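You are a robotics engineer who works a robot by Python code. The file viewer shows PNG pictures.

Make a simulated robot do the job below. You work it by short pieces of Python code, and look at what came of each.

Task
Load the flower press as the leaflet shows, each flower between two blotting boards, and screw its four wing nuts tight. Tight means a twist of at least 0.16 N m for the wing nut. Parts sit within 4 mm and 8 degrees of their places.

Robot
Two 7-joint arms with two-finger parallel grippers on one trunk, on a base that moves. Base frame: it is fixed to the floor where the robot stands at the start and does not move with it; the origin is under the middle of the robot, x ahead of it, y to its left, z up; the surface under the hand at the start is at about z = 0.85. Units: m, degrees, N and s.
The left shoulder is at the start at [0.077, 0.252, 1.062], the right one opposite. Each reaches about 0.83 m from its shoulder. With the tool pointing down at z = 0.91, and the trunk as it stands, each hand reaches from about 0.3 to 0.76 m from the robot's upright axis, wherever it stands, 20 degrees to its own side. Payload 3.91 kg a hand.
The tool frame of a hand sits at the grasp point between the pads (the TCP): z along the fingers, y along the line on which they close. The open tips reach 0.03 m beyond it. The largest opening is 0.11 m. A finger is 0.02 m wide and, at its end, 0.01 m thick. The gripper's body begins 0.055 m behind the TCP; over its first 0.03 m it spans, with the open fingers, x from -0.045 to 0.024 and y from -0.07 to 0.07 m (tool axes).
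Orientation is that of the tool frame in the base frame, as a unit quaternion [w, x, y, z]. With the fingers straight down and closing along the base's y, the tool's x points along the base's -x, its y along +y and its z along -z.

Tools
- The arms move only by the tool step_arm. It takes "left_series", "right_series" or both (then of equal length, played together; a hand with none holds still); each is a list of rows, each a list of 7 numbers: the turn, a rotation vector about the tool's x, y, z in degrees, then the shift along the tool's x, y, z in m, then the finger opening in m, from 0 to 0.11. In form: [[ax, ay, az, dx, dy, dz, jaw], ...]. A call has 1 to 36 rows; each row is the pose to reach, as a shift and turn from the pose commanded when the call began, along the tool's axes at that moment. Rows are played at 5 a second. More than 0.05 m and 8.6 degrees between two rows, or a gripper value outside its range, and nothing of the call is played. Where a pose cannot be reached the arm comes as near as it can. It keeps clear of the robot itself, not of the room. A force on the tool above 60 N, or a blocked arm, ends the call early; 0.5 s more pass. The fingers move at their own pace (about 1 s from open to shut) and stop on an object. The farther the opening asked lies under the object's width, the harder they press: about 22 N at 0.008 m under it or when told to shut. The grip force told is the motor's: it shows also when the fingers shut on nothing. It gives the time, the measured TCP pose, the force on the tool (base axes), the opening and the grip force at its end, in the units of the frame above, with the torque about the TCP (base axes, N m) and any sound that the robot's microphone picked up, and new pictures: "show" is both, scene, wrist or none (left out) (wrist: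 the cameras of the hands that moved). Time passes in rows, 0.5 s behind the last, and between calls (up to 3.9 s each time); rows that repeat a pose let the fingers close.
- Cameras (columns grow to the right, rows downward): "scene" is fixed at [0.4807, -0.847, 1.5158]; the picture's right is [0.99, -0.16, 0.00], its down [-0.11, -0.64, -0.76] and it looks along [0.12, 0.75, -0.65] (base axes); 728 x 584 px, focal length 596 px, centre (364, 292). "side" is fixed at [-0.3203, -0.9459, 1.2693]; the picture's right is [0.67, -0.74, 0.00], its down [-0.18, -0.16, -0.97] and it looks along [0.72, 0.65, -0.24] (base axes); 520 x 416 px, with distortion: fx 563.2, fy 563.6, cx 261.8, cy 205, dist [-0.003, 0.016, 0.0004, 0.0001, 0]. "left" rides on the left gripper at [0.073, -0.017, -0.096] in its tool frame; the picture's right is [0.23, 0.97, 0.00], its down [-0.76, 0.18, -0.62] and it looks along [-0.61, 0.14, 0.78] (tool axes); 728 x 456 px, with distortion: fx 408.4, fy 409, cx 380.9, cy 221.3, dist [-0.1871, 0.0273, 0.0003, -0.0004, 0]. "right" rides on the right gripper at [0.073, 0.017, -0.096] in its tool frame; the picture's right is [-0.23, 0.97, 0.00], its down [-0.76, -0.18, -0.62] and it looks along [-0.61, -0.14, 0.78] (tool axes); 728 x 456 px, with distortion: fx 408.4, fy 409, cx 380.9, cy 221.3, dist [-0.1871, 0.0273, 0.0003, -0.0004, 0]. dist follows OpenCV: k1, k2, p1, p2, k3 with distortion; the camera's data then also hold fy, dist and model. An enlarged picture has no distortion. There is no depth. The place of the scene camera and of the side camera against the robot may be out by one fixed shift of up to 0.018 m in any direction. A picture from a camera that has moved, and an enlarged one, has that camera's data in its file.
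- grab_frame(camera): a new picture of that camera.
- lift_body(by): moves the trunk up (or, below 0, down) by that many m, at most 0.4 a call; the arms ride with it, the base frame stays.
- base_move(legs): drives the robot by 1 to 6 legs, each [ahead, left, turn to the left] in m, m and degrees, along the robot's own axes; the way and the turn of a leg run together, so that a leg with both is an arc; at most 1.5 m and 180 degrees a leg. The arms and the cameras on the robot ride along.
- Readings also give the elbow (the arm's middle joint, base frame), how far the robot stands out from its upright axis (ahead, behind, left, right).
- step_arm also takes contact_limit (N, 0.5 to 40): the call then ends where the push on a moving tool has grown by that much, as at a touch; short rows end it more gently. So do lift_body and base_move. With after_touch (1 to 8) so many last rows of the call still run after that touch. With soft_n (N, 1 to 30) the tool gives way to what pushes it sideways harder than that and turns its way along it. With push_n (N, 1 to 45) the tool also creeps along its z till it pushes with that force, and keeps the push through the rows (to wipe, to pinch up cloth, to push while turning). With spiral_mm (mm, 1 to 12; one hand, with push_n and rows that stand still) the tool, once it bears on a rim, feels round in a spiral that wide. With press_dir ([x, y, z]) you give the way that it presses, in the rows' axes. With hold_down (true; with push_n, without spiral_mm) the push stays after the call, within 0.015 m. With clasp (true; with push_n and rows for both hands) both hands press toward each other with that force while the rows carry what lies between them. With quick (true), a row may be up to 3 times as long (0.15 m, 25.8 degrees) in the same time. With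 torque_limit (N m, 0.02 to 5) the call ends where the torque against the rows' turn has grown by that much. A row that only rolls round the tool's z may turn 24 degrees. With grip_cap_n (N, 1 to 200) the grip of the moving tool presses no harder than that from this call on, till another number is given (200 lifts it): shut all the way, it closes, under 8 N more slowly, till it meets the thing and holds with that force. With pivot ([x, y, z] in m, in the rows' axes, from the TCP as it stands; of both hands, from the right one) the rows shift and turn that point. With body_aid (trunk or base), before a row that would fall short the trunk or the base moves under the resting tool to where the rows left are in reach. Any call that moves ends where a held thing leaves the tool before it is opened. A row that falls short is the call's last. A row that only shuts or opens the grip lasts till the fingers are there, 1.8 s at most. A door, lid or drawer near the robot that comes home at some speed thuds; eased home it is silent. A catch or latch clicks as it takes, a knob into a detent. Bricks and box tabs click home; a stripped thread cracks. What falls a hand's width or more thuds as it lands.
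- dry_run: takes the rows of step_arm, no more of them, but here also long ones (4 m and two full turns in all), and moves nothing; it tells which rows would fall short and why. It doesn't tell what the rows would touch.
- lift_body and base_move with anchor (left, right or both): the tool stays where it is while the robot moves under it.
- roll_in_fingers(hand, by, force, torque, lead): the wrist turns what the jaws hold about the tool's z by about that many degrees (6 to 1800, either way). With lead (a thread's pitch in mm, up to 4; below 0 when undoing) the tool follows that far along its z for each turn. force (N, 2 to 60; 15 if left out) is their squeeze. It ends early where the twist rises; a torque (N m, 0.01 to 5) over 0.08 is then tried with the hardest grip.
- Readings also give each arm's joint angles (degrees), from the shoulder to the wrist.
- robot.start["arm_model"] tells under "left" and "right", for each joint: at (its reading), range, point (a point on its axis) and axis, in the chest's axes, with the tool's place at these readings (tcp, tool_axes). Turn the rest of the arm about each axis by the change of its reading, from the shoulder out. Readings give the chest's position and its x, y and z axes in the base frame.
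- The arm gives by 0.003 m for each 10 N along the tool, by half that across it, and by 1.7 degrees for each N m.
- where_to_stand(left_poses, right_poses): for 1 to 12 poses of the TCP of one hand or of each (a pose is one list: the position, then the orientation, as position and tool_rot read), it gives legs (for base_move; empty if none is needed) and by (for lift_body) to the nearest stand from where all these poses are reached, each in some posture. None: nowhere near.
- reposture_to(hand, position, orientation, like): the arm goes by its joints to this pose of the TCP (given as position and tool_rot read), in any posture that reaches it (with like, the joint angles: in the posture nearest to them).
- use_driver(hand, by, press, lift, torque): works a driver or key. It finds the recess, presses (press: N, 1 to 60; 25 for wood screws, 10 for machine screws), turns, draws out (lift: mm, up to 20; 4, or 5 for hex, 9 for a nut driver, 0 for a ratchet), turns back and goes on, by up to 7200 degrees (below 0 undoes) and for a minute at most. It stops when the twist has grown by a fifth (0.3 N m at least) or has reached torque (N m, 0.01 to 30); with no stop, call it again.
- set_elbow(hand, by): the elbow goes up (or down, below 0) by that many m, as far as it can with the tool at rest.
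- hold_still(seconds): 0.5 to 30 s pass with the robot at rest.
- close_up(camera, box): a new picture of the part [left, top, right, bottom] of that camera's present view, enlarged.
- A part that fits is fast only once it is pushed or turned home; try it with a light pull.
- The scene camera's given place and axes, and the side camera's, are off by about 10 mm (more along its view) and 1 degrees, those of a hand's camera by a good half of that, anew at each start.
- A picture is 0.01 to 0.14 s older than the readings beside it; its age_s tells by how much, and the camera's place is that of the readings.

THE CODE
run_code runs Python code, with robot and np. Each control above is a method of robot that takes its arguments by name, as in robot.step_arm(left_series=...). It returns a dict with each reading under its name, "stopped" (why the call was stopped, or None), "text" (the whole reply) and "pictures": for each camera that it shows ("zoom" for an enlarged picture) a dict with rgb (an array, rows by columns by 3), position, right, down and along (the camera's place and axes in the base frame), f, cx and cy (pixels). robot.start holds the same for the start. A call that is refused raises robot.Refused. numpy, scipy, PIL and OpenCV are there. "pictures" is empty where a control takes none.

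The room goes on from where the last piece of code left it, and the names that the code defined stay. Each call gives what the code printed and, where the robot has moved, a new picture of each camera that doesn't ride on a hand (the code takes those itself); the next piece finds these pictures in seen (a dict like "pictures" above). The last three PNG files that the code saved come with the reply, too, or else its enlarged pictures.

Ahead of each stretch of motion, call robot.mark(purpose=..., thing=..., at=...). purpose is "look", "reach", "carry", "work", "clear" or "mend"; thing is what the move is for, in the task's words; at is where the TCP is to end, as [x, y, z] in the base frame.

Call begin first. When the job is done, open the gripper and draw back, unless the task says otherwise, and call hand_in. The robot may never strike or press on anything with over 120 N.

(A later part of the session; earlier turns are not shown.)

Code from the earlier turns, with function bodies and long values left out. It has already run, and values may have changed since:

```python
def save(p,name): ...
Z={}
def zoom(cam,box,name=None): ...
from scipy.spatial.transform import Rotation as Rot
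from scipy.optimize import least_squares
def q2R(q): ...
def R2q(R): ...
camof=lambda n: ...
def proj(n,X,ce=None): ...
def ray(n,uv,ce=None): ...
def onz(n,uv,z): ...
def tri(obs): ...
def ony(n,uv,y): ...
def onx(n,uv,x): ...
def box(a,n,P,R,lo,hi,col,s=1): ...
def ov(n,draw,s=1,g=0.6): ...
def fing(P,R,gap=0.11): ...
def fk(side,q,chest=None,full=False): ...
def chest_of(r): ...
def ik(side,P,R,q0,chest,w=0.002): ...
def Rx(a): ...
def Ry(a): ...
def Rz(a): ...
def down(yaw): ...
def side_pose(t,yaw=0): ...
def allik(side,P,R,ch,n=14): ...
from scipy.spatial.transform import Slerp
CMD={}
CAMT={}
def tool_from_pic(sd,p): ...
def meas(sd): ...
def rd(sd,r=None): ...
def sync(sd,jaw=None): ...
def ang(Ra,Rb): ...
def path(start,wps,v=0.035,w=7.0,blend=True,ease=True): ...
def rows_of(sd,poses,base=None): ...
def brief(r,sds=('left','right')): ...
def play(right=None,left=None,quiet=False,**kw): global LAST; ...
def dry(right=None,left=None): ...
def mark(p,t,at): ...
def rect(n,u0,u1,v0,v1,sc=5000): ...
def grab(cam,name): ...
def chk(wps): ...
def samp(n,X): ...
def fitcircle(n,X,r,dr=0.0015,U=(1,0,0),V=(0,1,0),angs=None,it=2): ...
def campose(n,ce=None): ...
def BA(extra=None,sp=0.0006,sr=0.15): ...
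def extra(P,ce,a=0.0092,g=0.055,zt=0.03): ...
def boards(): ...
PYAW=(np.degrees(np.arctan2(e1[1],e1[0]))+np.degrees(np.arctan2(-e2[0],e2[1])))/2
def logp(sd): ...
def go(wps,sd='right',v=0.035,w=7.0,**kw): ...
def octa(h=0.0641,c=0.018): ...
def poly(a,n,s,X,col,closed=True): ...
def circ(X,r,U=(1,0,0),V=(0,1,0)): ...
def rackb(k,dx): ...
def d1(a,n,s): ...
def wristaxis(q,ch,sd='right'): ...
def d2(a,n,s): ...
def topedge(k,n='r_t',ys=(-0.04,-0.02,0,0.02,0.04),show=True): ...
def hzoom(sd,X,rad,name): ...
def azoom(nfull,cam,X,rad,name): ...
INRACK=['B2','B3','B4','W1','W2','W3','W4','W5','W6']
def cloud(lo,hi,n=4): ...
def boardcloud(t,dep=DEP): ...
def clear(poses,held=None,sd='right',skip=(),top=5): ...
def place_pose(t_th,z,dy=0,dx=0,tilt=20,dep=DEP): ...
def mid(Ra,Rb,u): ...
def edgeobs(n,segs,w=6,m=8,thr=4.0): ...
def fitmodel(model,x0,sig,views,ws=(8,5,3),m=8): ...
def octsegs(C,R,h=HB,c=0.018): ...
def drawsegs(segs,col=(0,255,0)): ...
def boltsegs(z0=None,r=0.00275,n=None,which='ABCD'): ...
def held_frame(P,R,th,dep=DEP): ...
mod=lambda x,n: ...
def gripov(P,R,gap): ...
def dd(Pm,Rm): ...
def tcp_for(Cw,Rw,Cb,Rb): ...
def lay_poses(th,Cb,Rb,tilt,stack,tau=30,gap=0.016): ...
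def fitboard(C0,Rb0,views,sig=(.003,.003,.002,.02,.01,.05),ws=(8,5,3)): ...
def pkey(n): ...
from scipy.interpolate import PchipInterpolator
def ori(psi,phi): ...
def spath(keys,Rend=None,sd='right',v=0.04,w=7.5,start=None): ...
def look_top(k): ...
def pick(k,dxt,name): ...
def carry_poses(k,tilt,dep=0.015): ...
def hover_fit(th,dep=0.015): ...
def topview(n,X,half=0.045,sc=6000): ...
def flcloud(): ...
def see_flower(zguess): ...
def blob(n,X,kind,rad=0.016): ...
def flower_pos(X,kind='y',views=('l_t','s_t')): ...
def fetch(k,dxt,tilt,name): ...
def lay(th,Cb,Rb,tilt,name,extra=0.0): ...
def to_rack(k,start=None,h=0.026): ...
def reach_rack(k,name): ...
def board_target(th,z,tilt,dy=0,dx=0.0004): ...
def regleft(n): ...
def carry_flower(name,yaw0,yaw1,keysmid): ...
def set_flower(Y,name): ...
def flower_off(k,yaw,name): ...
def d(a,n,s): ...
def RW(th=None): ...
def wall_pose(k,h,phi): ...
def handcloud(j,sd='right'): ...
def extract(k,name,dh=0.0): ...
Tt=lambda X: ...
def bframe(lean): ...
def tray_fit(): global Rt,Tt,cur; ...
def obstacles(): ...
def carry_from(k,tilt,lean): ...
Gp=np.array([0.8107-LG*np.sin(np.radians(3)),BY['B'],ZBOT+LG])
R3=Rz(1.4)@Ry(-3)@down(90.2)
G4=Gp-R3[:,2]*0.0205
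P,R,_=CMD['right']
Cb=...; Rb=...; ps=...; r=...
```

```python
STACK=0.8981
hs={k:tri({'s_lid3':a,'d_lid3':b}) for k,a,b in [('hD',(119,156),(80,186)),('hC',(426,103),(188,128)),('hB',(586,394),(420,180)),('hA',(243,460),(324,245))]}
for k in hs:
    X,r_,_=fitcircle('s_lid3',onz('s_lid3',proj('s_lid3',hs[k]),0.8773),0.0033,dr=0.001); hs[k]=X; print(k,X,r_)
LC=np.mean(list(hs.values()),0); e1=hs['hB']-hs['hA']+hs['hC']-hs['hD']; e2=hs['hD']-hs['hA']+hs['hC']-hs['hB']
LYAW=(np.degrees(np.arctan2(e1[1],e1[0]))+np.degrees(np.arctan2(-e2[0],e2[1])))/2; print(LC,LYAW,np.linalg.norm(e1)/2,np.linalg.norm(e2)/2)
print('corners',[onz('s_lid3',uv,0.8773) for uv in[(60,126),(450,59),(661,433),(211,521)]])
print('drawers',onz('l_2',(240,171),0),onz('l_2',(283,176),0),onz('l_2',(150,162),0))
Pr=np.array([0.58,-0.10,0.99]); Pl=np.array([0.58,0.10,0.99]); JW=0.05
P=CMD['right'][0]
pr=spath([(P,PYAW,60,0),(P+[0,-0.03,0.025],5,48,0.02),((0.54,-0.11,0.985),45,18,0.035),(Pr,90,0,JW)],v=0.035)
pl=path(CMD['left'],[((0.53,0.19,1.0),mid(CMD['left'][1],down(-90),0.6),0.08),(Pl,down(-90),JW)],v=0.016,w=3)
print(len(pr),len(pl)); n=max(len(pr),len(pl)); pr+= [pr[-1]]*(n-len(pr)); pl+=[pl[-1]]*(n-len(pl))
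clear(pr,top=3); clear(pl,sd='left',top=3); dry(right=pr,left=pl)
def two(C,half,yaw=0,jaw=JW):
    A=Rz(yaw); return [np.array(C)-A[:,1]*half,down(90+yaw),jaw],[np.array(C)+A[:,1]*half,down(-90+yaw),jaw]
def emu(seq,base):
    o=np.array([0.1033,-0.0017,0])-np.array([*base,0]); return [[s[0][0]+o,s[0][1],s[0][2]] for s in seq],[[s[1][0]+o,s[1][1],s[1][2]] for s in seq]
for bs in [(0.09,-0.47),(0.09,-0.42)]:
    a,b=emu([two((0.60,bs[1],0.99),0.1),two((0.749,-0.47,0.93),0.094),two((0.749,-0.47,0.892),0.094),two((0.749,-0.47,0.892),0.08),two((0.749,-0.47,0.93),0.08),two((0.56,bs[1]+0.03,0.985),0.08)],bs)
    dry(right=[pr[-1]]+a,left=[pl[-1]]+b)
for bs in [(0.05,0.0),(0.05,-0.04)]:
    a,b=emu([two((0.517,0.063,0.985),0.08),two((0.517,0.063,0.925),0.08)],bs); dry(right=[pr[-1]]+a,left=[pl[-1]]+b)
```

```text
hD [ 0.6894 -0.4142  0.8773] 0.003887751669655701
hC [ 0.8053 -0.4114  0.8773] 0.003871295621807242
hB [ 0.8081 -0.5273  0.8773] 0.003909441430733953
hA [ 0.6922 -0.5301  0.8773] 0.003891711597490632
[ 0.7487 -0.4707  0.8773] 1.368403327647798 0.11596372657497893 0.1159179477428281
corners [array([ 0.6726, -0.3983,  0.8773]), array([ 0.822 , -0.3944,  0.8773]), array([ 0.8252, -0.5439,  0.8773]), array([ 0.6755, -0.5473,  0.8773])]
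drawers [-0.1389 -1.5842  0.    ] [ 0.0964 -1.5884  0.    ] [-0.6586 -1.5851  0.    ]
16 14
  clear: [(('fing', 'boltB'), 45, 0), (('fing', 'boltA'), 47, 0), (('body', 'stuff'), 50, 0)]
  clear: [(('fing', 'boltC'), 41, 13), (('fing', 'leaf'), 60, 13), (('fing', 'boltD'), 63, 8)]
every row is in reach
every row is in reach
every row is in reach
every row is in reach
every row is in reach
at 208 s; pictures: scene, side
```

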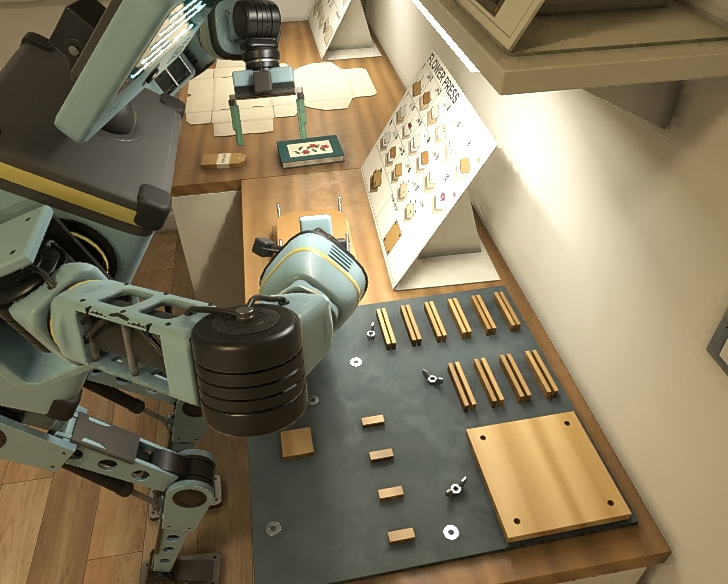

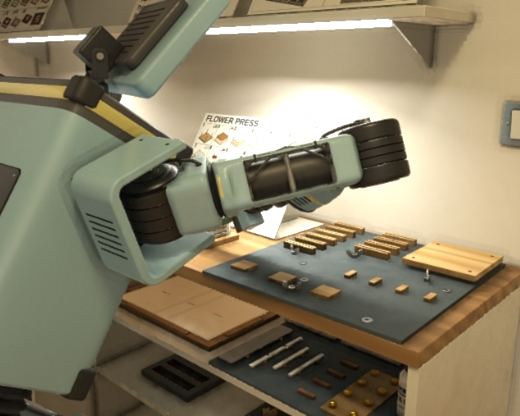

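```python
for sd,sg in(('right',-1),('left',1)):
    c,Rc=CAMT[sd]
    f=lambda X: np.round(408*(((np.array(X)-c)@Rc)[:2]/((np.array(X)-c)@Rc)[2])+[381,221])
    print(sd,'holes',f([-0.026,0.058,0.015]),f([-0.026,-0.058,0.015]),[(j,[f([0.01,s*(j/2+0.015),z]).tolist() for s in(1,-1) for z in(0.0,-0.03)]) for j in(0.04,0.05)])
JW=0.044
pr=[[p,R,min(j,JW)] for p,R,j in pr]; pl=[[p,R,JW+(j-0.05)*(0.11-JW)/0.06] for p,R,j in pl]
mark('reach','lid of the press',Pr)
play(right=pr,left=pl); logp('right'); logp('left')
zoom('scene',[255,180,385,290],'s_ref'); grab('left','l_4'); grab('right','r_8')
```

```text
right holes [561. 218.] [250. 272.] [(0.04, [[498.0, 166.0], [530.0, 238.0], [258.0, 212.0], [229.0, 288.0]]), (0.05, [[517.0, 162.0], [554.0, 234.0], [243.0, 215.0], [209.0, 292.0]])]
left holes [512. 272.] [201. 218.] [(0.04, [[504.0, 212.0], [533.0, 288.0], [264.0, 166.0], [232.0, 238.0]]), (0.05, [[519.0, 215.0], [553.0, 292.0], [245.0, 162.0], [208.0, 234.0]])]
t 211.4 stopped: None
  right [0.5787, -0.1007, 0.99] [-0.002, -0.706, 0.708, -0.001] F [0.0, -0.3, 0.3] M [0.0, 0.0, -0.03] gap 0.0438 0.1 q [151.8, 27.8, -104.4, 103.4, 114.8, -84.6, -18.7] el [0.4546, -0.3806, 1.1938]
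  left [0.5788, 0.1013, 0.9892] [-0.001, 0.706, 0.708, 0.002] F [-1.0, -0.1, 0.2] M [-0.02, -0.03, -0.02] gap 0.0438 0.1 q [131.8, 28.6, -79.9, 103.6, 101.3, -102.2, -13.0] el [0.4836, 0.3846, 1.11]
   ["left joints allow a turn about the tool's z of: [160.0, -190.0]", "right joints allow a turn about the tool's z of: [200.0, -160.0]", 'stops so far: 1']
  cam-cmd mm [ 0.4 -0.2  1.4] deg [-0.28  0.12 -0.14] | read-cmd [-1.3 -0.7  0. ] [-0.24  0.08 -0.16]
  cam-cmd mm [-0.5  1.6 -0.3] deg [ 0.18 -0.08  0.19] | read-cmd [-1.2  1.3 -0.8] [ 0.24 -0.08  0.16]
at 211 s; pictures: scene, side, s_ref.png, l_4.png, r_8.png
```

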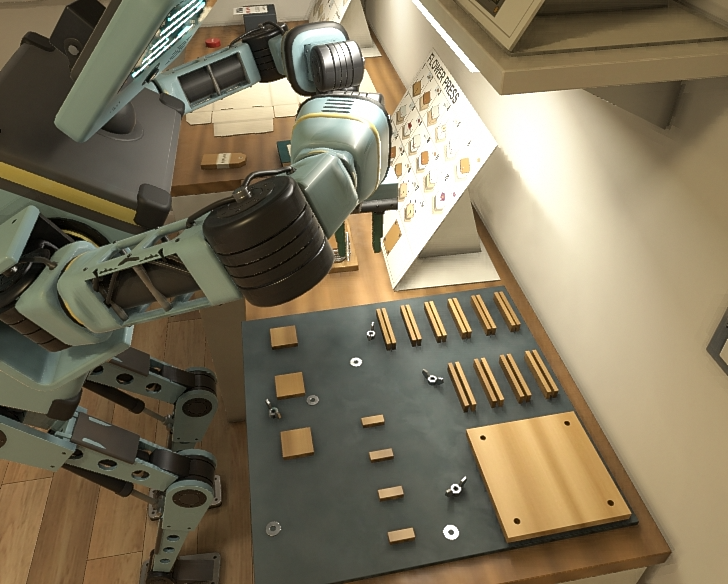

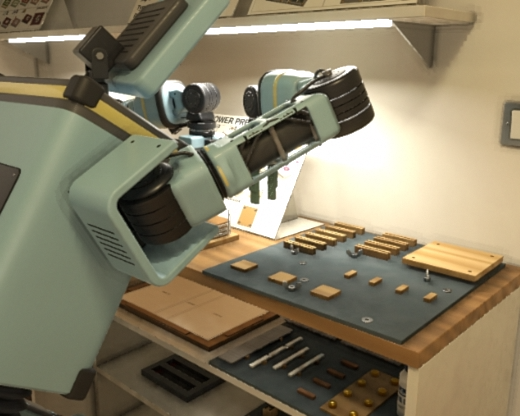

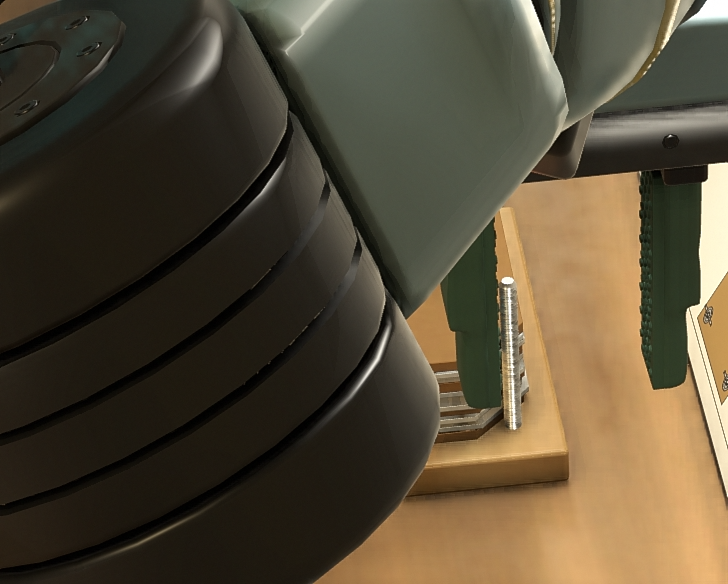

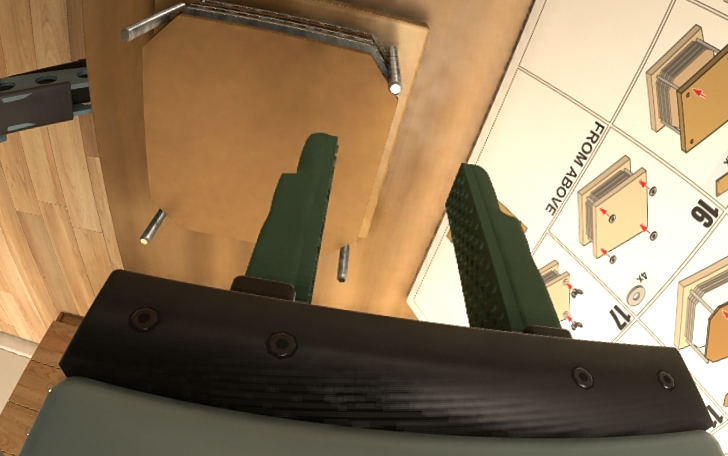

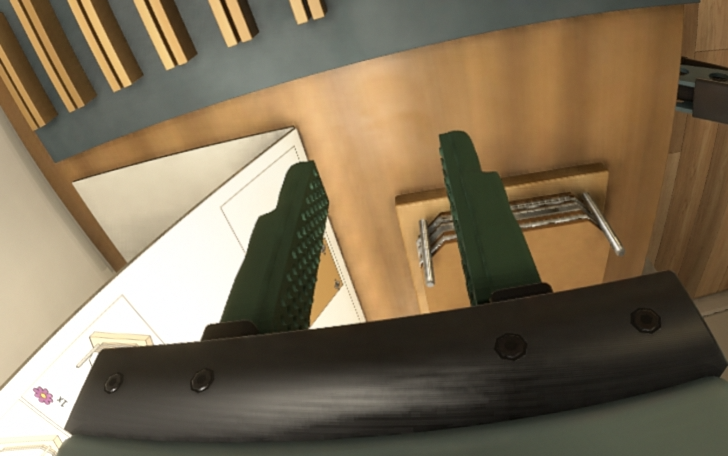

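```python
zoom('left',[100,0,450,290],'l_ref'); zoom('right',[380,140,640,310],'r_ref')
mark('reach','lid of the press',[0.749,-0.555,0.892])
r=robot.base_move(legs=[[-0.014,-0.42,0]]); LAST=r; brief(r); print(r['robot x, y, heading'],r['stands out'])
sync('right'); sync('left'); print(CMD['right'][0],CMD['left'][0])
```

```text
t 215.7 stopped: None
  left [0.5655, -0.3176, 0.9894] [0.0, 0.705, 0.709, 0.002] F [-0.2, 0.0, -0.5] M [-0.02, -0.01, 0.0] gap 0.0438 0.0 q [131.8, 28.6, -79.9, 103.7, 101.3, -102.2, -12.9] el [0.4689, -0.0331, 1.1077]
  right [0.5653, -0.519, 0.99] [-0.003, -0.706, 0.708, 0.0] F [-0.5, -0.7, 0.0] M [0.04, 0.02, -0.01] gap 0.0438 0.0 q [151.7, 27.8, -104.4, 103.5, 114.8, -84.6, -18.6] el [0.4436, -0.8009, 1.2009]
   ['stops so far: 1']
[0.092, -0.4211, 0.2] [0.532, 0.313, 0.451, 0.448]
[ 0.5674 -0.5199  0.9903] [ 0.5662 -0.3189  0.9888]
at 216 s; pictures: scene, side, l_ref.png, r_ref.png
```

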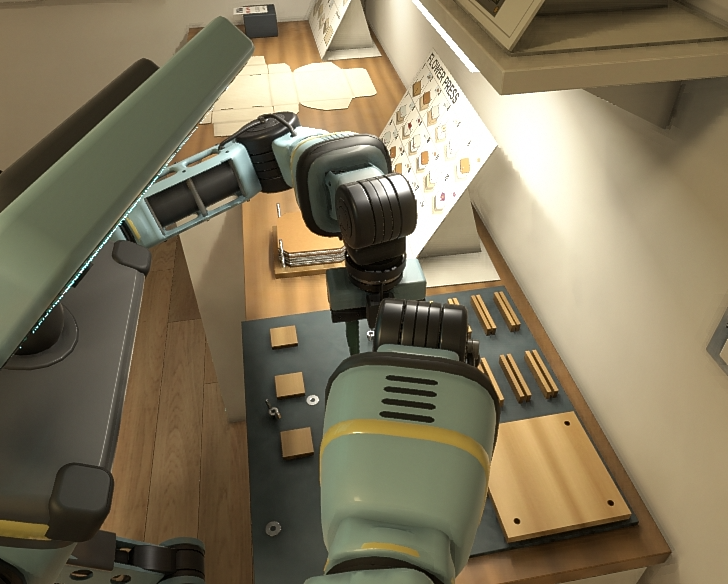

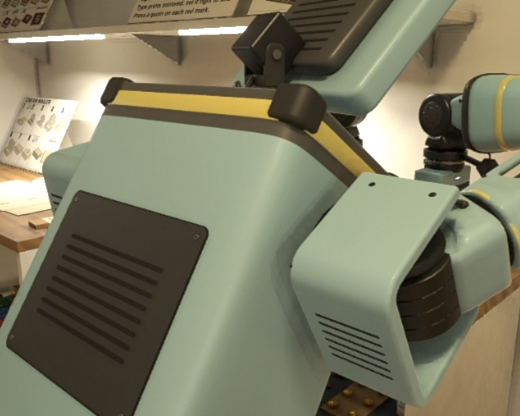

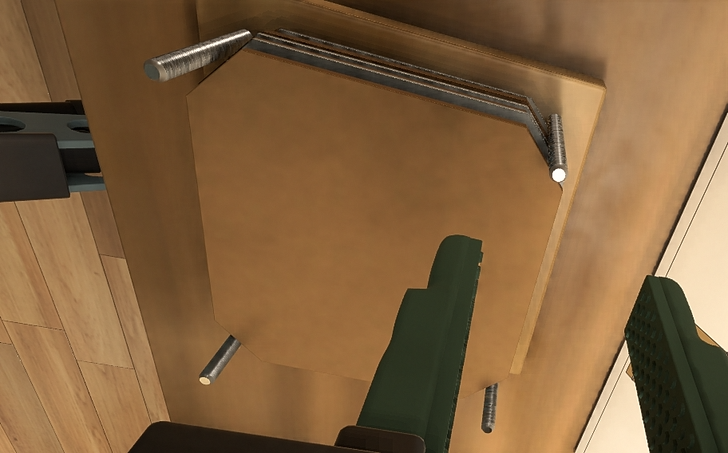

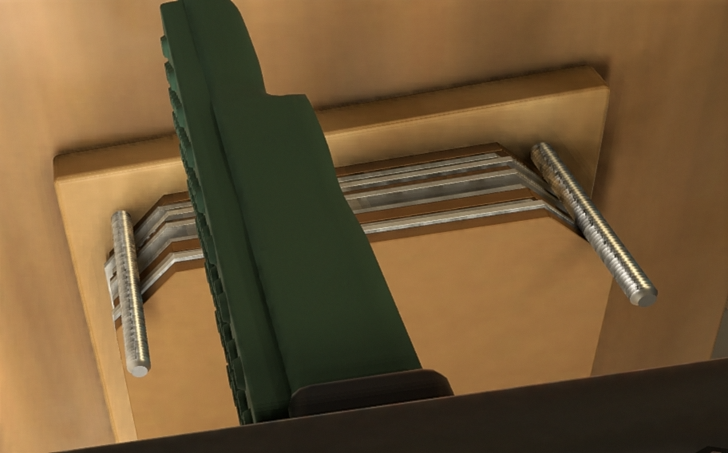

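```python
D=np.array([-0.0133,-0.4193,0]); CMD['right']=[Pr+D,down(90),JW]; CMD['left']=[Pl+D,down(-90),JW]
JW=0.018; HL=0.0747
def path2(seq,v=0.03,w=5):
    """both hands through pairs of poses, in step"""
    K=[(CMD['right'],CMD['left'])]+list(seq)
    d=[max(max(np.linalg.norm(np.array(K[i+1][h][0])-K[i][h][0])/v,ang(K[i][h][1],K[i+1][h][1])/w) for h in(0,1)) +1e-3 for i in range(len(K)-1)]
    s=np.concatenate([[0],np.cumsum(d)]); n=int(np.ceil(s[-1]+(1 if s[-1]>1 else 0))); wt=np.ones(n)
    if n>2: wt[0]=0.5; wt[-1]=0.4
    u=np.minimum(np.cumsum(wt)/wt.sum()*s[-1],s[-1]); out=[]
    for h in(0,1):
        f=PchipInterpolator(s,np.array([[*k[h][0],k[h][2]] for k in K])); sl=Slerp(s,Rot.from_matrix([k[h][1] for k in K]))
        out.append([[f(x)[:3],sl(x).as_matrix(),float(f(x)[3])] for x in u])
    return out
C=np.array([LC[0]+0.0005,LC[1],0.892])
a,b=path2([two(C+[-0.05,0.008,0.055],0.095,LYAW,0.025),two(C+[-0.002,0,0.028],0.0935,LYAW,JW),two(C,0.093,LYAW,JW)],v=0.028)
a=a[:-2]+path(a[-3],[a[-1]],v=0.008,ease=False); b=b[:-2]+path(b[-3],[b[-1]],v=0.008,ease=False); print(len(a),len(b))
clear(a,top=3); clear(b,sd='left',top=4); r=dry(right=a,left=b)
if 'every row' in r['text']:
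    mark('reach','lid of the press',a[-1][0]); play(right=a,left=b); logp('right'); logp('left')
    zoom('right',[170,100,640,330],'r_t'); zoom('left',[120,100,590,330],'l_t')
```

```text
13 13
  clear: [(('fing', 'lid'), 2, 12), (('fing', 'mat'), 5, 12), (('fing', 'table'), 11, 12)]
  clear: [(('fing', 'railsB'), 4, 11), (('fing', 'lid'), 5, 12), (('fing', 'mat'), 5, 12), (('fing', 'table'), 11, 12)]
every row is in reach
t 218.8 stopped: None
  right [0.7516, -0.5656, 0.8919] [0.004, 0.714, -0.7, 0.001] F [0.1, 0.5, 0.4] M [-0.02, 0.04, 0.0] gap 0.0187 0.0 q [133.8, 15.1, -109.0, 56.0, 107.9, -83.4, -53.0] el [0.4957, -0.7309, 1.1109]
  left [0.7479, -0.3758, 0.8903] [-0.001, 0.698, 0.716, 0.002] F [-0.4, 0.1, 0.1] M [0.01, -0.01, -0.07] gap 0.0182 0.0 q [123.6, 1.2, -86.3, 43.9, 87.9, -93.3, -45.9] el [0.5016, -0.1919, 1.0625]
   ["left joints allow a turn about the tool's z of: [120.0, -220.0]", "right joints allow a turn about the tool's z of: [230.0, -120.0]", 'stops so far: 1']
  cam-cmd mm [ 0.1 -1.9  0. ] deg [-0.32  0.14 -0.25] | read-cmd [ 0.1 -1.9 -0.1] [-0.41  0.24 -0.23]
  cam-cmd mm [ 0.9  0.1 -0.8] deg [ 0.06 -0.02  0.15] | read-cmd [ 0.9  2.  -1.7] [ 0.24 -0.08  0.09]
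at 219 s; pictures: scene, side, r_t.png, l_t.png
```

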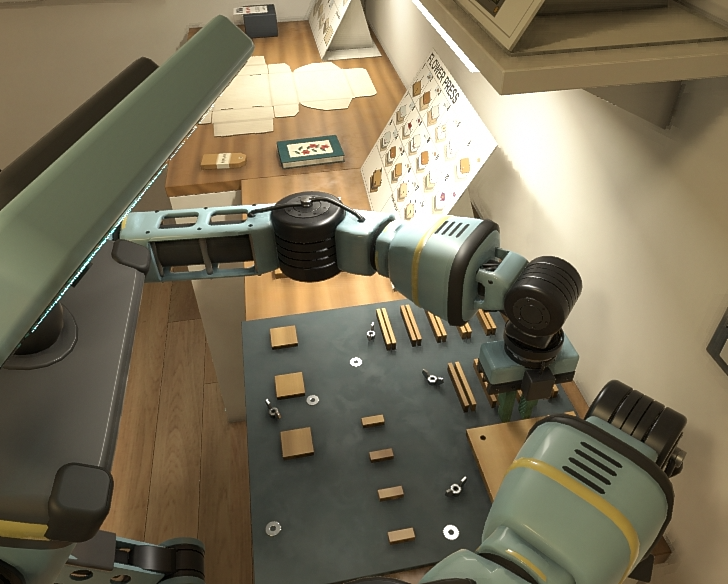

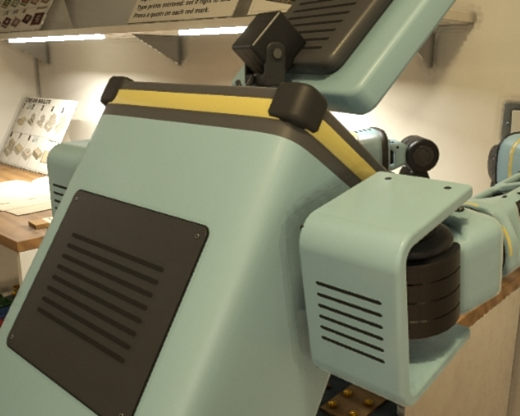

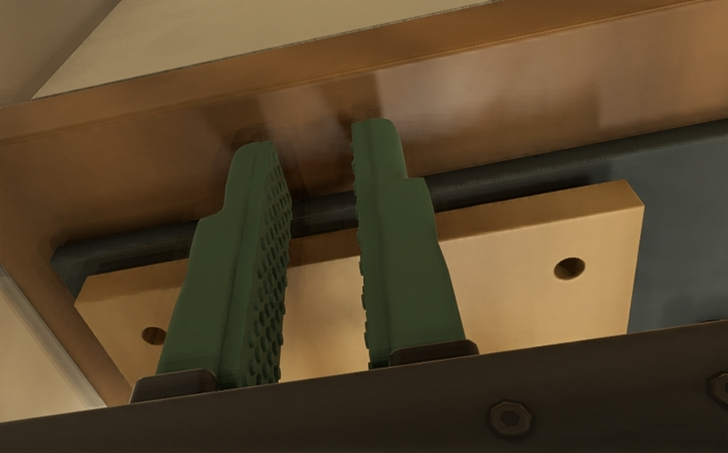

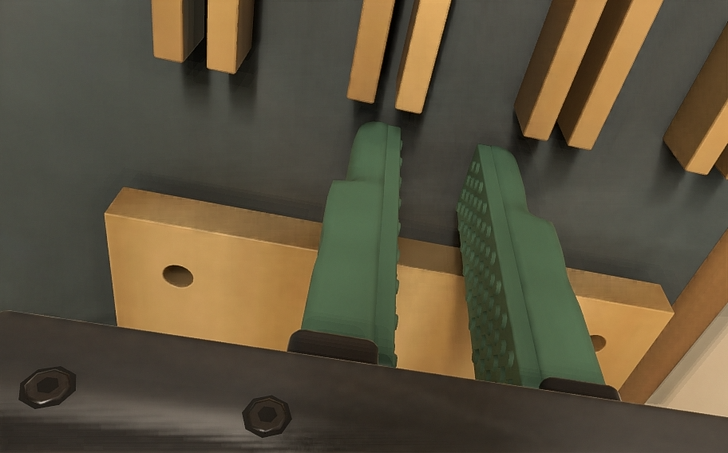

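```python
for sd,n,uv,k,cs in(('right','r_t',(569,268),'hA',[(643,206),(76,302)]),('left','l_t',(178,276),'hD',[(105,213),(672,311)])):
    X,r_,_=fitcircle(n,onz(n,uv,0.8773),0.0039,dr=0.001); P,R=tool_from_pic(sd,Z[n])
    print(sd,(X-hs[k])*1e3,r_,'in tool',R.T@(X-P),[R.T@(onz(n,c,0.8773)-P) for c in cs])
def pivot_mid():
    P,R,_=CMD['right']; return (R.T@((CMD['left'][0]-P)/2)).tolist()
```

```text
right [ 1.2655 -1.0489  0.    ] 0.003876274102592351 in tool [-0.0357  0.0574  0.0147] [array([-0.0192,  0.0738,  0.0148]), array([-0.0184, -0.0731,  0.0145])]
left [ 1.137  -0.6989 -0.    ] 0.0038104208505086645 in tool [-0.0356 -0.0584  0.0139] [array([-0.019 , -0.0747,  0.0139]), array([-0.0186,  0.072 ,  0.0139])]
at 219 s; pictures: none, as the robot has not moved
```

```python
a,b=path2([two(C,0.093-0.0085,LYAW,JW)],v=0.005)
mark('reach','lid of the press',a[-1][0]); play(right=a,left=b)
r=robot.step_arm(right_series=[[0,0,0,0,0,0,JW]]*4,left_series=[[0,0,0,0,0,0,JW]]*4,clasp=True,push_n=10,pivot=pivot_mid()); LAST=r; brief(r); logp('right'); logp('left')
zoom('right',[170,100,640,330],'r_t'); zoom('left',[120,100,590,330],'l_t');
```

```text
t 219.8 stopped: None
  right [0.7512, -0.5571, 0.892] [0.003, 0.714, -0.7, 0.001] F [0.5, 0.2, 0.1] M [-0.02, -0.02, 0.01] gap 0.0187 0.1 q [133.5, 14.1, -108.6, 55.5, 107.7, -83.5, -52.4] el [0.4926, -0.7236, 1.1115]
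  left [0.747, -0.3838, 0.8896] [-0.001, 0.698, 0.716, 0.002] F [-0.3, -0.3, 0.0] M [-0.02, 0.0, -0.02] gap 0.0182 0.1 q [123.6, -0.4, -86.2, 42.2, 87.7, -93.3, -46.1] el [0.4986, -0.1994, 1.0628]
   ["left joints allow a turn about the tool's z of: [120.0, -220.0]", "right joints allow a turn about the tool's z of: [230.0, -120.0]", 'stops so far: 1']
t 220.7 stopped: None
  left [0.7483, -0.3859, 0.8908] [-0.004, 0.697, 0.717, 0.005] F [-0.1, 10.0, 0.7] M [0.13, 0.02, -0.08] gap 0.0184 0.3 q [123.7, -1.6, -86.2, 40.1, 87.3, -93.7, -46.9] el [0.5038, -0.207, 1.067]
  right [0.7518, -0.5552, 0.8924] [0.005, 0.714, -0.7, 0.004] F [0.3, -10.8, 1.0] M [-0.1, 0.01, 0.08] gap 0.0185 0.1 q [133.4, 13.5, -108.6, 54.8, 107.4, -83.9, -52.3] el [0.4974, -0.7258, 1.1089]
   ["left joints allow a turn about the tool's z of: [120.0, -220.0]", "right joints allow a turn about the tool's z of: [230.0, -120.0]", 'stops so far: 1']
  cam-cmd mm [ 0.3 -0.9  0.5] deg [-0.85  0.08 -0.2 ] | read-cmd [0.5 0.  0.4] [-0.73  0.07 -0.23]
  cam-cmd mm [ 1.5  0.3 -0.7] deg [0.76 0.1  0.24] | read-cmd [ 1.1  0.4 -1.2] [ 0.73 -0.07  0.25]
at 221 s; pictures: scene, side, r_t.png, l_t.png
```

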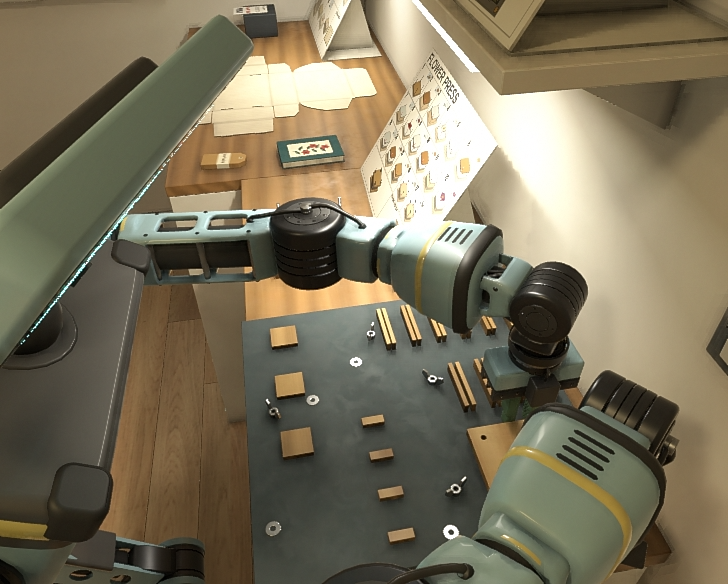

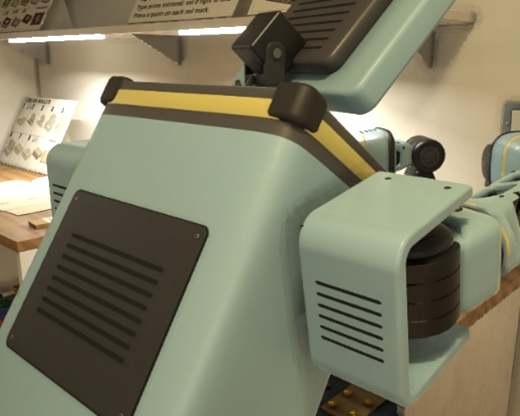

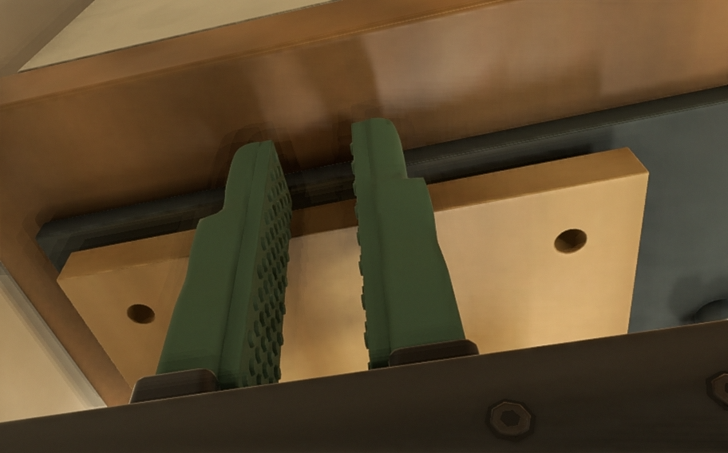

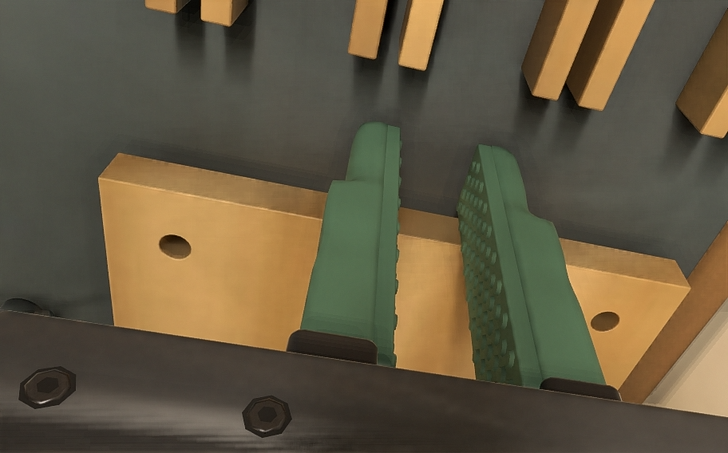

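```python
def clasp_move(steps,push=10,**kw):
    """steps: (world shift of the lid's middle, world rotation vector in degrees), from the present pose"""
    global LAST
    rows={sd:[[*map(float,CMD[sd][1].T@np.array(w,float)),*map(float,CMD[sd][1].T@np.array(d,float)),JW] for d,w in steps] for sd in('right','left')}
    piv=pivot_mid(); M=(CMD['right'][0]+CMD['left'][0])/2
    r=robot.step_arm(right_series=rows['right'],left_series=rows['left'],clasp=True,push_n=push,pivot=piv,**kw); LAST=r
    d,w=steps[-1]; Rw=Rot.from_rotvec(np.radians(w)).as_matrix()
    if not r['stopped']:
        for sd in rows: CMD[sd]=[M+d+Rw@(CMD[sd][0]-M),Rw@CMD[sd][1],JW]
    brief(r); return r
mark('carry','lid of the press',CMD['right'][0]+[0,0,0.022])
r=clasp_move([(np.array([0,0,h]),[0,0,0]) for h in(0.002,0.007,0.014,0.02,0.022)]); logp('right'); logp('left')
zoom('right',[170,100,640,330],'r_t'); zoom('left',[120,100,590,330],'l_t');
```

```text
t 222.2 stopped: None
  left [0.7494, -0.387, 0.9115] [-0.004, 0.698, 0.716, 0.005] F [0.2, 9.7, -0.7] M [0.12, -0.02, -0.05] gap 0.0182 0.5 q [125.4, -1.9, -85.1, 39.6, 87.5, -95.6, -47.2] el [0.5, -0.2126, 1.0751]
  right [0.7508, -0.5555, 0.9132] [0.006, 0.714, -0.7, 0.004] F [0.0, -8.9, -0.9] M [-0.15, -0.04, 0.05] gap 0.0185 0.0 q [134.9, 13.4, -107.5, 54.3, 107.7, -86.1, -52.5] el [0.4954, -0.7216, 1.1183]
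   ["left joints allow a turn about the tool's z of: [120.0, -220.0]", "right joints allow a turn about the tool's z of: [230.0, -120.0]", 'stops so far: 1']
  cam-cmd mm [ 1.3  0.3 -1.5] deg [-0.78  0.23 -0.4 ] | read-cmd [-0.5 -0.3 -0.8] [-0.81  0.15 -0.23]
  cam-cmd mm [ 1.6  0.3 -1.4] deg [0.75 0.03 0.12] | read-cmd [ 2.2 -0.7 -2.5] [ 0.73 -0.07  0.09]
at 222 s; pictures: scene, side, r_t.png, l_t.png
```

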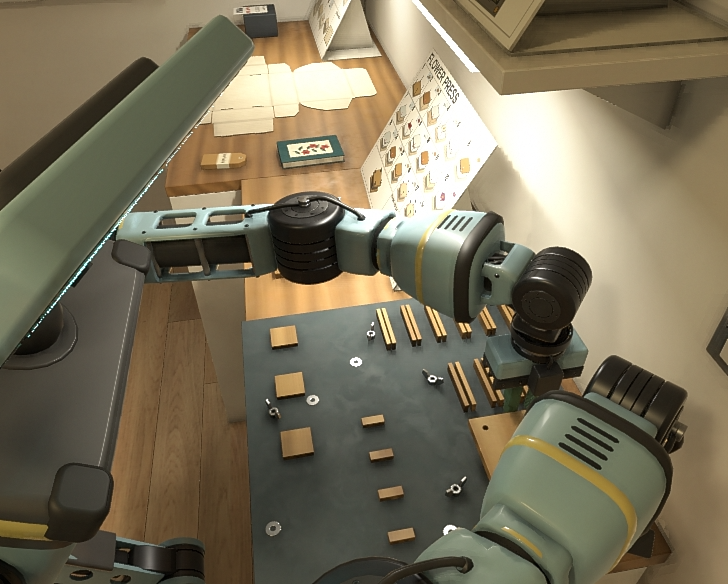

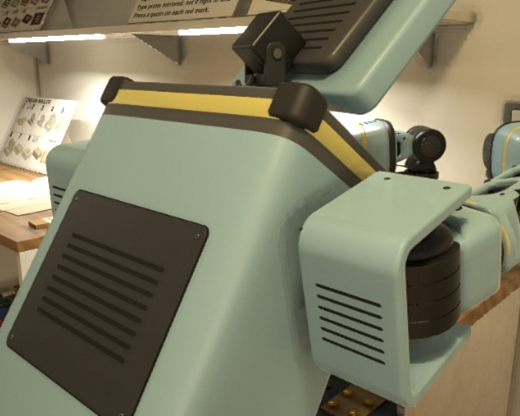

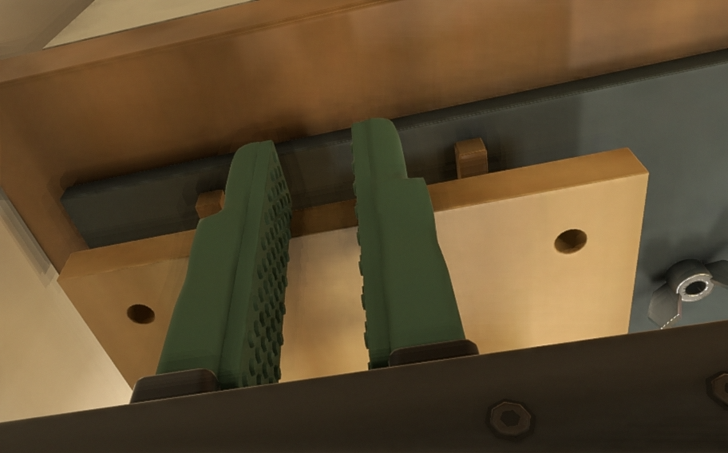

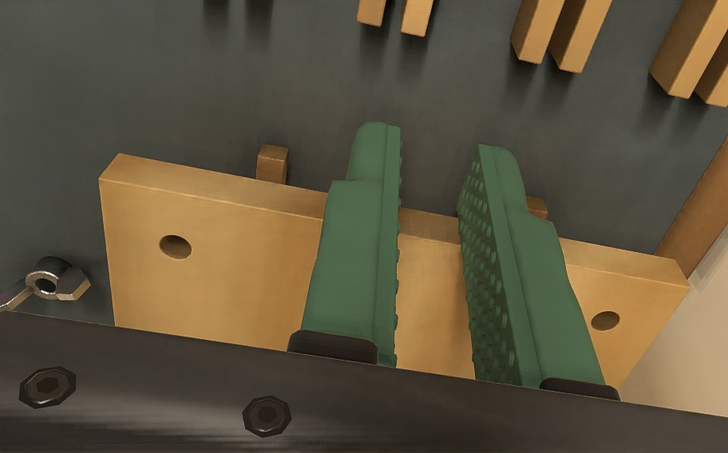

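```python
d=np.array([-0.190,0.143,0.059]); dyaw=PYAW-LYAW; n=14
us=0.5-0.5*np.cos(np.pi*np.arange(1,n+1)/n)
steps=[(d*np.array([u,u,1-(1-u)**2]),[0,0,dyaw*u]) for u in us]
M=(CMD['right'][0]+CMD['left'][0])/2
sim={sd:[[M+s+Rz(w[2])@(CMD[sd][0]-M),Rz(w[2])@CMD[sd][1],JW] for s,w in steps] for sd in('right','left')}
r=dry(**sim)
if 'every row' in r['text']:
    mark('carry','lid of the press',[0.515,-0.022,0.975]); r=clasp_move(steps); logp('right'); logp('left')
    if not r['stopped'] and r['left_contact_force'][1]>6:
        before={sd:((meas(sd)[0]+rd(sd)[0])/2) for sd in('right','left')}; print(before,r['robot x, y, heading'])
        r=robot.base_move(legs=[[-0.0405,0.391,0]]); LAST=r; brief(r); print(r['robot x, y, heading'])
        D=np.mean([(meas(sd)[0]+rd(sd)[0])/2-before[sd] for sd in before],0); print(D)
        zoom('right',[170,30,640,330],'r_t'); zoom('left',[120,30,590,330],'l_t'); zoom('scene',[255,160,385,290],'s_t')
```

```text
every row is in reach
t 225.5 stopped: None
  left [0.5597, -0.2621, 0.9724] [-0.001, 0.712, 0.702, 0.003] F [0.0, 0.6, -0.5] M [0.02, -0.01, 0.02] gap 0.0181 0.1 q [125.2, 37.7, -74.6, 110.1, 97.9, -105.5, -17.2] el [0.4494, 0.0127, 1.0776]
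  right [0.5568, -0.3949, 0.9734] [-0.002, -0.7, 0.714, -0.005] F [-0.1, 0.5, 0.7] M [0.0, -0.01, -0.01] gap 0.0188 0.0 q [144.3, 8.5, -97.5, 91.5, 111.2, -86.1, -7.8] el [0.4797, -0.6918, 1.1775]
   ["left joints allow a turn about the tool's z of: [150.0, -190.0]", "right joints allow a turn about the tool's z of: [200.0, -160.0]", 'stops so far: 1']
  cam-cmd mm [ 0.2 17.3 -0.1] deg [-0.46 -0.15 -0.21] | read-cmd [-0.9 17.3  0.4] [-0.57 -0.24 -0.06]
  cam-cmd mm [ -0.6 -17.2  -0.6] deg [ 0.39 -0.1   0.22] | read-cmd [ -1.1 -18.8  -0.6] [ 0.32 -0.17  0.26]
at 226 s; pictures: scene, side
```

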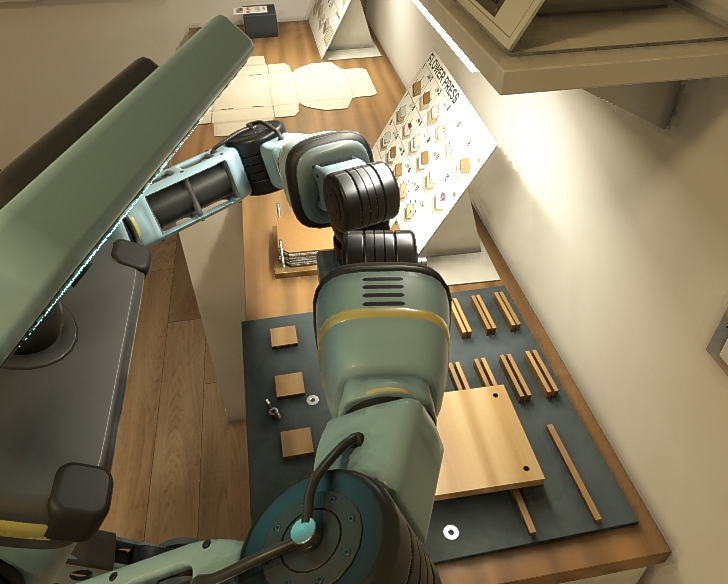

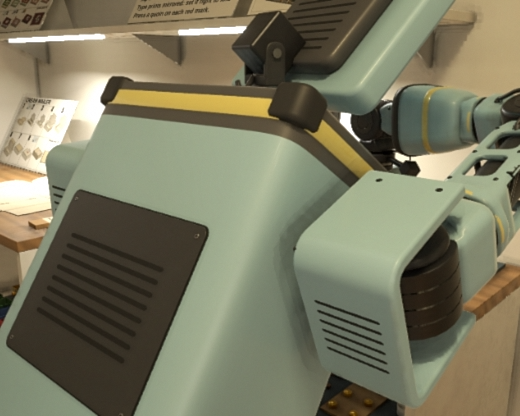

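```python
print(r['text'][-600:])
sync('right',JW); sync('left',JW)
grab('right','r_9'); grab('left','l_9'); zoom('scene',[400,350,600,550],'s_t')
```

```text
0.7]
right_moment: [0.0, -0.01, -0.01]
right_finger_gap: 0.0188
right_finger_force: 0.0
right_joint angles: [144.3, 8.5, -97.5, 91.5, 111.2, -86.1, -7.8]
right_elbow: [0.4797, -0.6918, 1.1775]
left joints allow a turn about the tool's z of: [150.0, -190.0]
right joints allow a turn about the tool's z of: [200.0, -160.0]
trunk travel left (down, up): [-0.317, 0.197]
robot x, y, heading: [0.092, -0.4213, 0.2]
stands out: [0.526, 0.313, 0.503, 0.331]
chest position: [0.1514, -0.4203, 1.0678]
chest axes: [[0.8424, 0.0021, -0.5388], [-0.0025, 1.0, 0.0001], [0.5388, 0.0013, 0.8425]]
stops so far: 1
at 226 s; pictures: r_9.png, l_9.png, s_t.png
```

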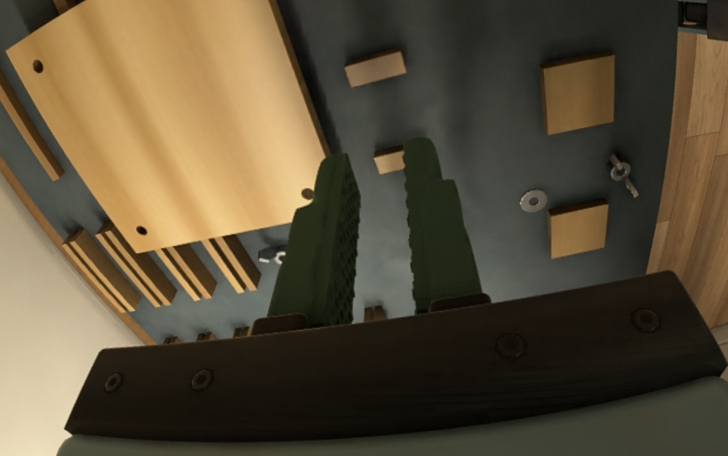

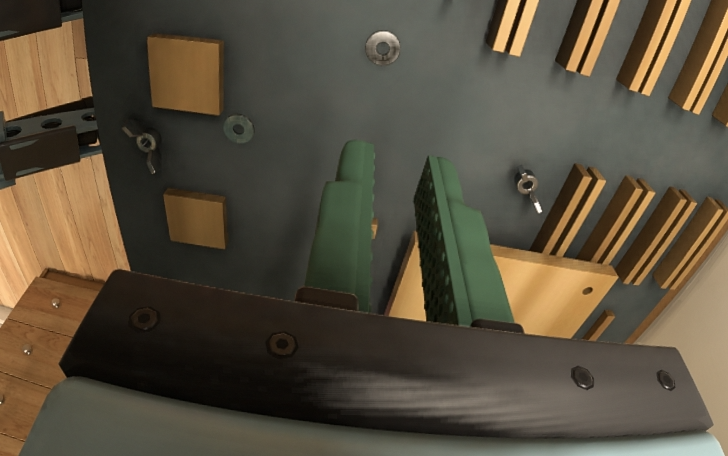

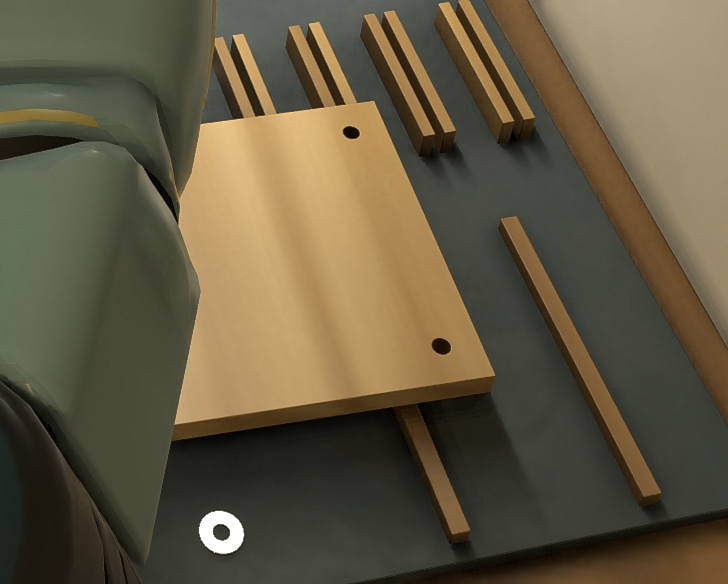

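```python
zoom('right',[0,0,350,270],'r_t'); zoom('left',[370,210,650,350],'l_t')
hC=tri({'s_t':(350,132),'r_9':(141,230),'l_9':(588,291)}); hB=tri({'s_t':(441,346),'r_9':(38,66)}); cC=tri({'s_t':(374,102),'r_9':(135,253),'l_9':(618,277)}); cB=tri({'s_t':(494,376),'r_9':(7,51)})
print(hC,hB,cC,cB,np.linalg.norm(hC-hB))
for z in(0.88,0.885,0.89): print(z,onz('r_9',(308,193),z),np.linalg.norm(onz('r_9',(308,193),z)-hC))
```

```text
[ 0.7257 -0.3569  0.8851] [ 0.7235 -0.4731  0.8881] [ 0.7429 -0.3407  0.8845] [ 0.7401 -0.4895  0.8872] 0.11631657798061147
0.88 [ 0.6124 -0.354   0.88  ] 0.11343887494246717
0.885 [ 0.6104 -0.3571  0.885 ] 0.11524208272575917
0.89 [ 0.6085 -0.3601  0.89  ] 0.11734182527814375
at 226 s; pictures: r_t.png, l_t.png
```

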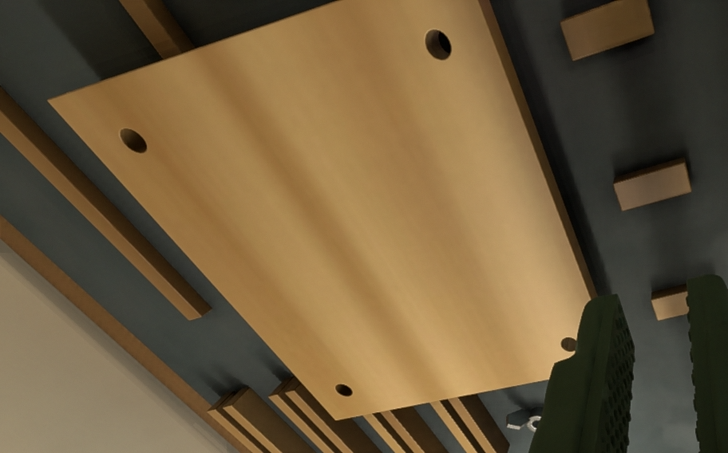

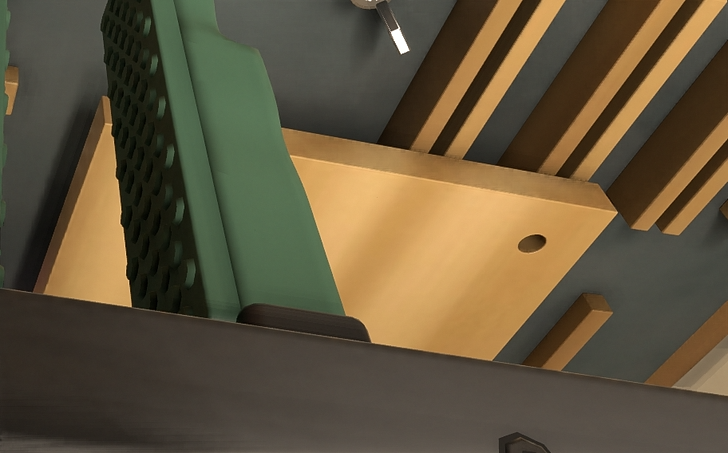

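```python
HH=0.0579; HC=0.0742
LP=dict(hA=(-HH,-HH,0),hB=(HH,-HH,0),hC=(HH,HH,0),hD=(-HH,HH,0),cA=(-HC,-HC,0),cB=(HC,-HC,0),cC=(HC,HC,0),cD=(-HC,HC,0))
ob=[('r_t','hA',(438,45)),('r_t','hB',(133,140)),('r_t','hC',(343,390)),('r_t','hD',(569,344)),('r_t','cB',(49,100)),('r_t','cC',(335,419)),('l_t','hC',(531,243)),('l_t','cC',(617,211)),('s_t','hC',(350,132)),('s_t','hB',(441,346)),('s_t','cC',(374,102)),('s_t','cB',(494,376))]
s=least_squares(lambda x: np.concatenate([proj(n,x[:3]+Rot.from_rotvec(x[3:]).apply(LP[k]))-uv for n,k,uv in ob]),[0.667,-0.415,0.886,0,0,0],x_scale=0.01)
print(s.x[:3],np.degrees(s.x[3:]),np.round(s.fun,1))
LC2=s.x[:3]; LR=Rot.from_rotvec(s.x[3:]).as_matrix()
for sg in(-1,1): print('edge top',LC2+LR@[0,sg*HC,0],'bottom',LC2+LR@[0,sg*HC,-0.012])
```

```text
[ 0.6676 -0.4145  0.8859] [-1.2695  0.1356 -0.6244] [ 1.1  0.9  0.9  1.7  2.2  0.3  1.4  1.   0.6  2.4  2.3  0.3  0.2  1.8 -2.9  3.1  3.5  2.4  2.3  0.9  1.5  1.8  1.9 -0.7]
edge top [ 0.6667 -0.4886  0.8876] bottom [ 0.6667 -0.4889  0.8756]
edge top [ 0.6684 -0.3403  0.8843] bottom [ 0.6683 -0.3405  0.8723]
at 226 s; pictures: none, as the robot has not moved
```

```python
def two(C,half,yaw=0,jaw=JW,toe=0,dzl=0):
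    A=Rz(yaw); return [np.array(C)-A[:,1]*half,A@Rx(toe)@down(90),jaw],[np.array(C)+A[:,1]*half+[0,0,dzl],A@Rx(-toe)@down(-90),jaw]
for sd in('right','left'): CMD[sd][0]=(meas(sd)[0]+rd(sd)[0])/2
CMD['right'][1]=Rx(-0.3)@down(90+PYAW-0.1); CMD['left'][1]=Rx(0.3)@down(-90+PYAW+0.2)
LYAW=-0.62; C=np.array([LC2[0]+0.0007,LC2[1],0.9055]); TOE=1.4
a,b=path2([two(C+[-0.045,0.025,0.055],0.088,LYAW,JW,0.7),two(C+[-0.003,0,0.022],0.0925,LYAW,JW,TOE),two(C,0.092,LYAW,JW,TOE,0.001)],v=0.025)
a=a[:-2]+path(a[-3],[a[-1]],v=0.006,ease=False); b=b[:-2]+path(b[-3],[b[-1]],v=0.006,ease=False); n=max(len(a),len(b)); a+=[a[-1]]*(n-len(a)); b+=[b[-1]]*(n-len(b))
r=dry(right=a,left=b)
if 'every row' in r['text']:
    mark('mend','lid of the press',a[-1][0]); play(right=a,left=b); logp('right'); logp('left')
    zoom('right',[170,100,640,330],'r_t'); zoom('left',[120,100,590,330],'l_t')
```

```text
every row is in reach
t 228.4 stopped: None
  right [0.6674, -0.5061, 0.9047] [0.006, -0.702, 0.712, 0.008] F [-0.1, -0.1, -0.4] M [-0.01, -0.01, -0.04] gap 0.0188 0.1 q [135.6, 20.1, -102.3, 81.1, 103.9, -83.3, -30.2] el [0.4885, -0.7566, 1.1164]
  left [0.6695, -0.321, 0.9052] [0.008, 0.71, 0.705, -0.007] F [-0.8, 0.1, -0.1] M [-0.01, 0.01, -0.02] gap 0.0181 0.1 q [123.3, 22.0, -83.4, 81.5, 90.1, -95.8, -31.0] el [0.4893, -0.0726, 1.0586]
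   ["left joints allow a turn about the tool's z of: [140.0, -200.0]", "right joints allow a turn about the tool's z of: [220.0, -140.0]", 'stops so far: 1']
  cam-cmd mm [ 0.9  0.2 -1.5] deg [-0.13  0.32 -0.08] | read-cmd [ 0.1  0.4 -0.8] [-0.26  0.17 -0.19]
  cam-cmd mm [ 0.6 -0.4  0.8] deg [ 0.17 -0.03  0.3 ] | read-cmd [ 0.3  1.5 -1.3] [ 0.18 -0.09  0.22]
at 228 s; pictures: scene, side, r_t.png, l_t.png
```

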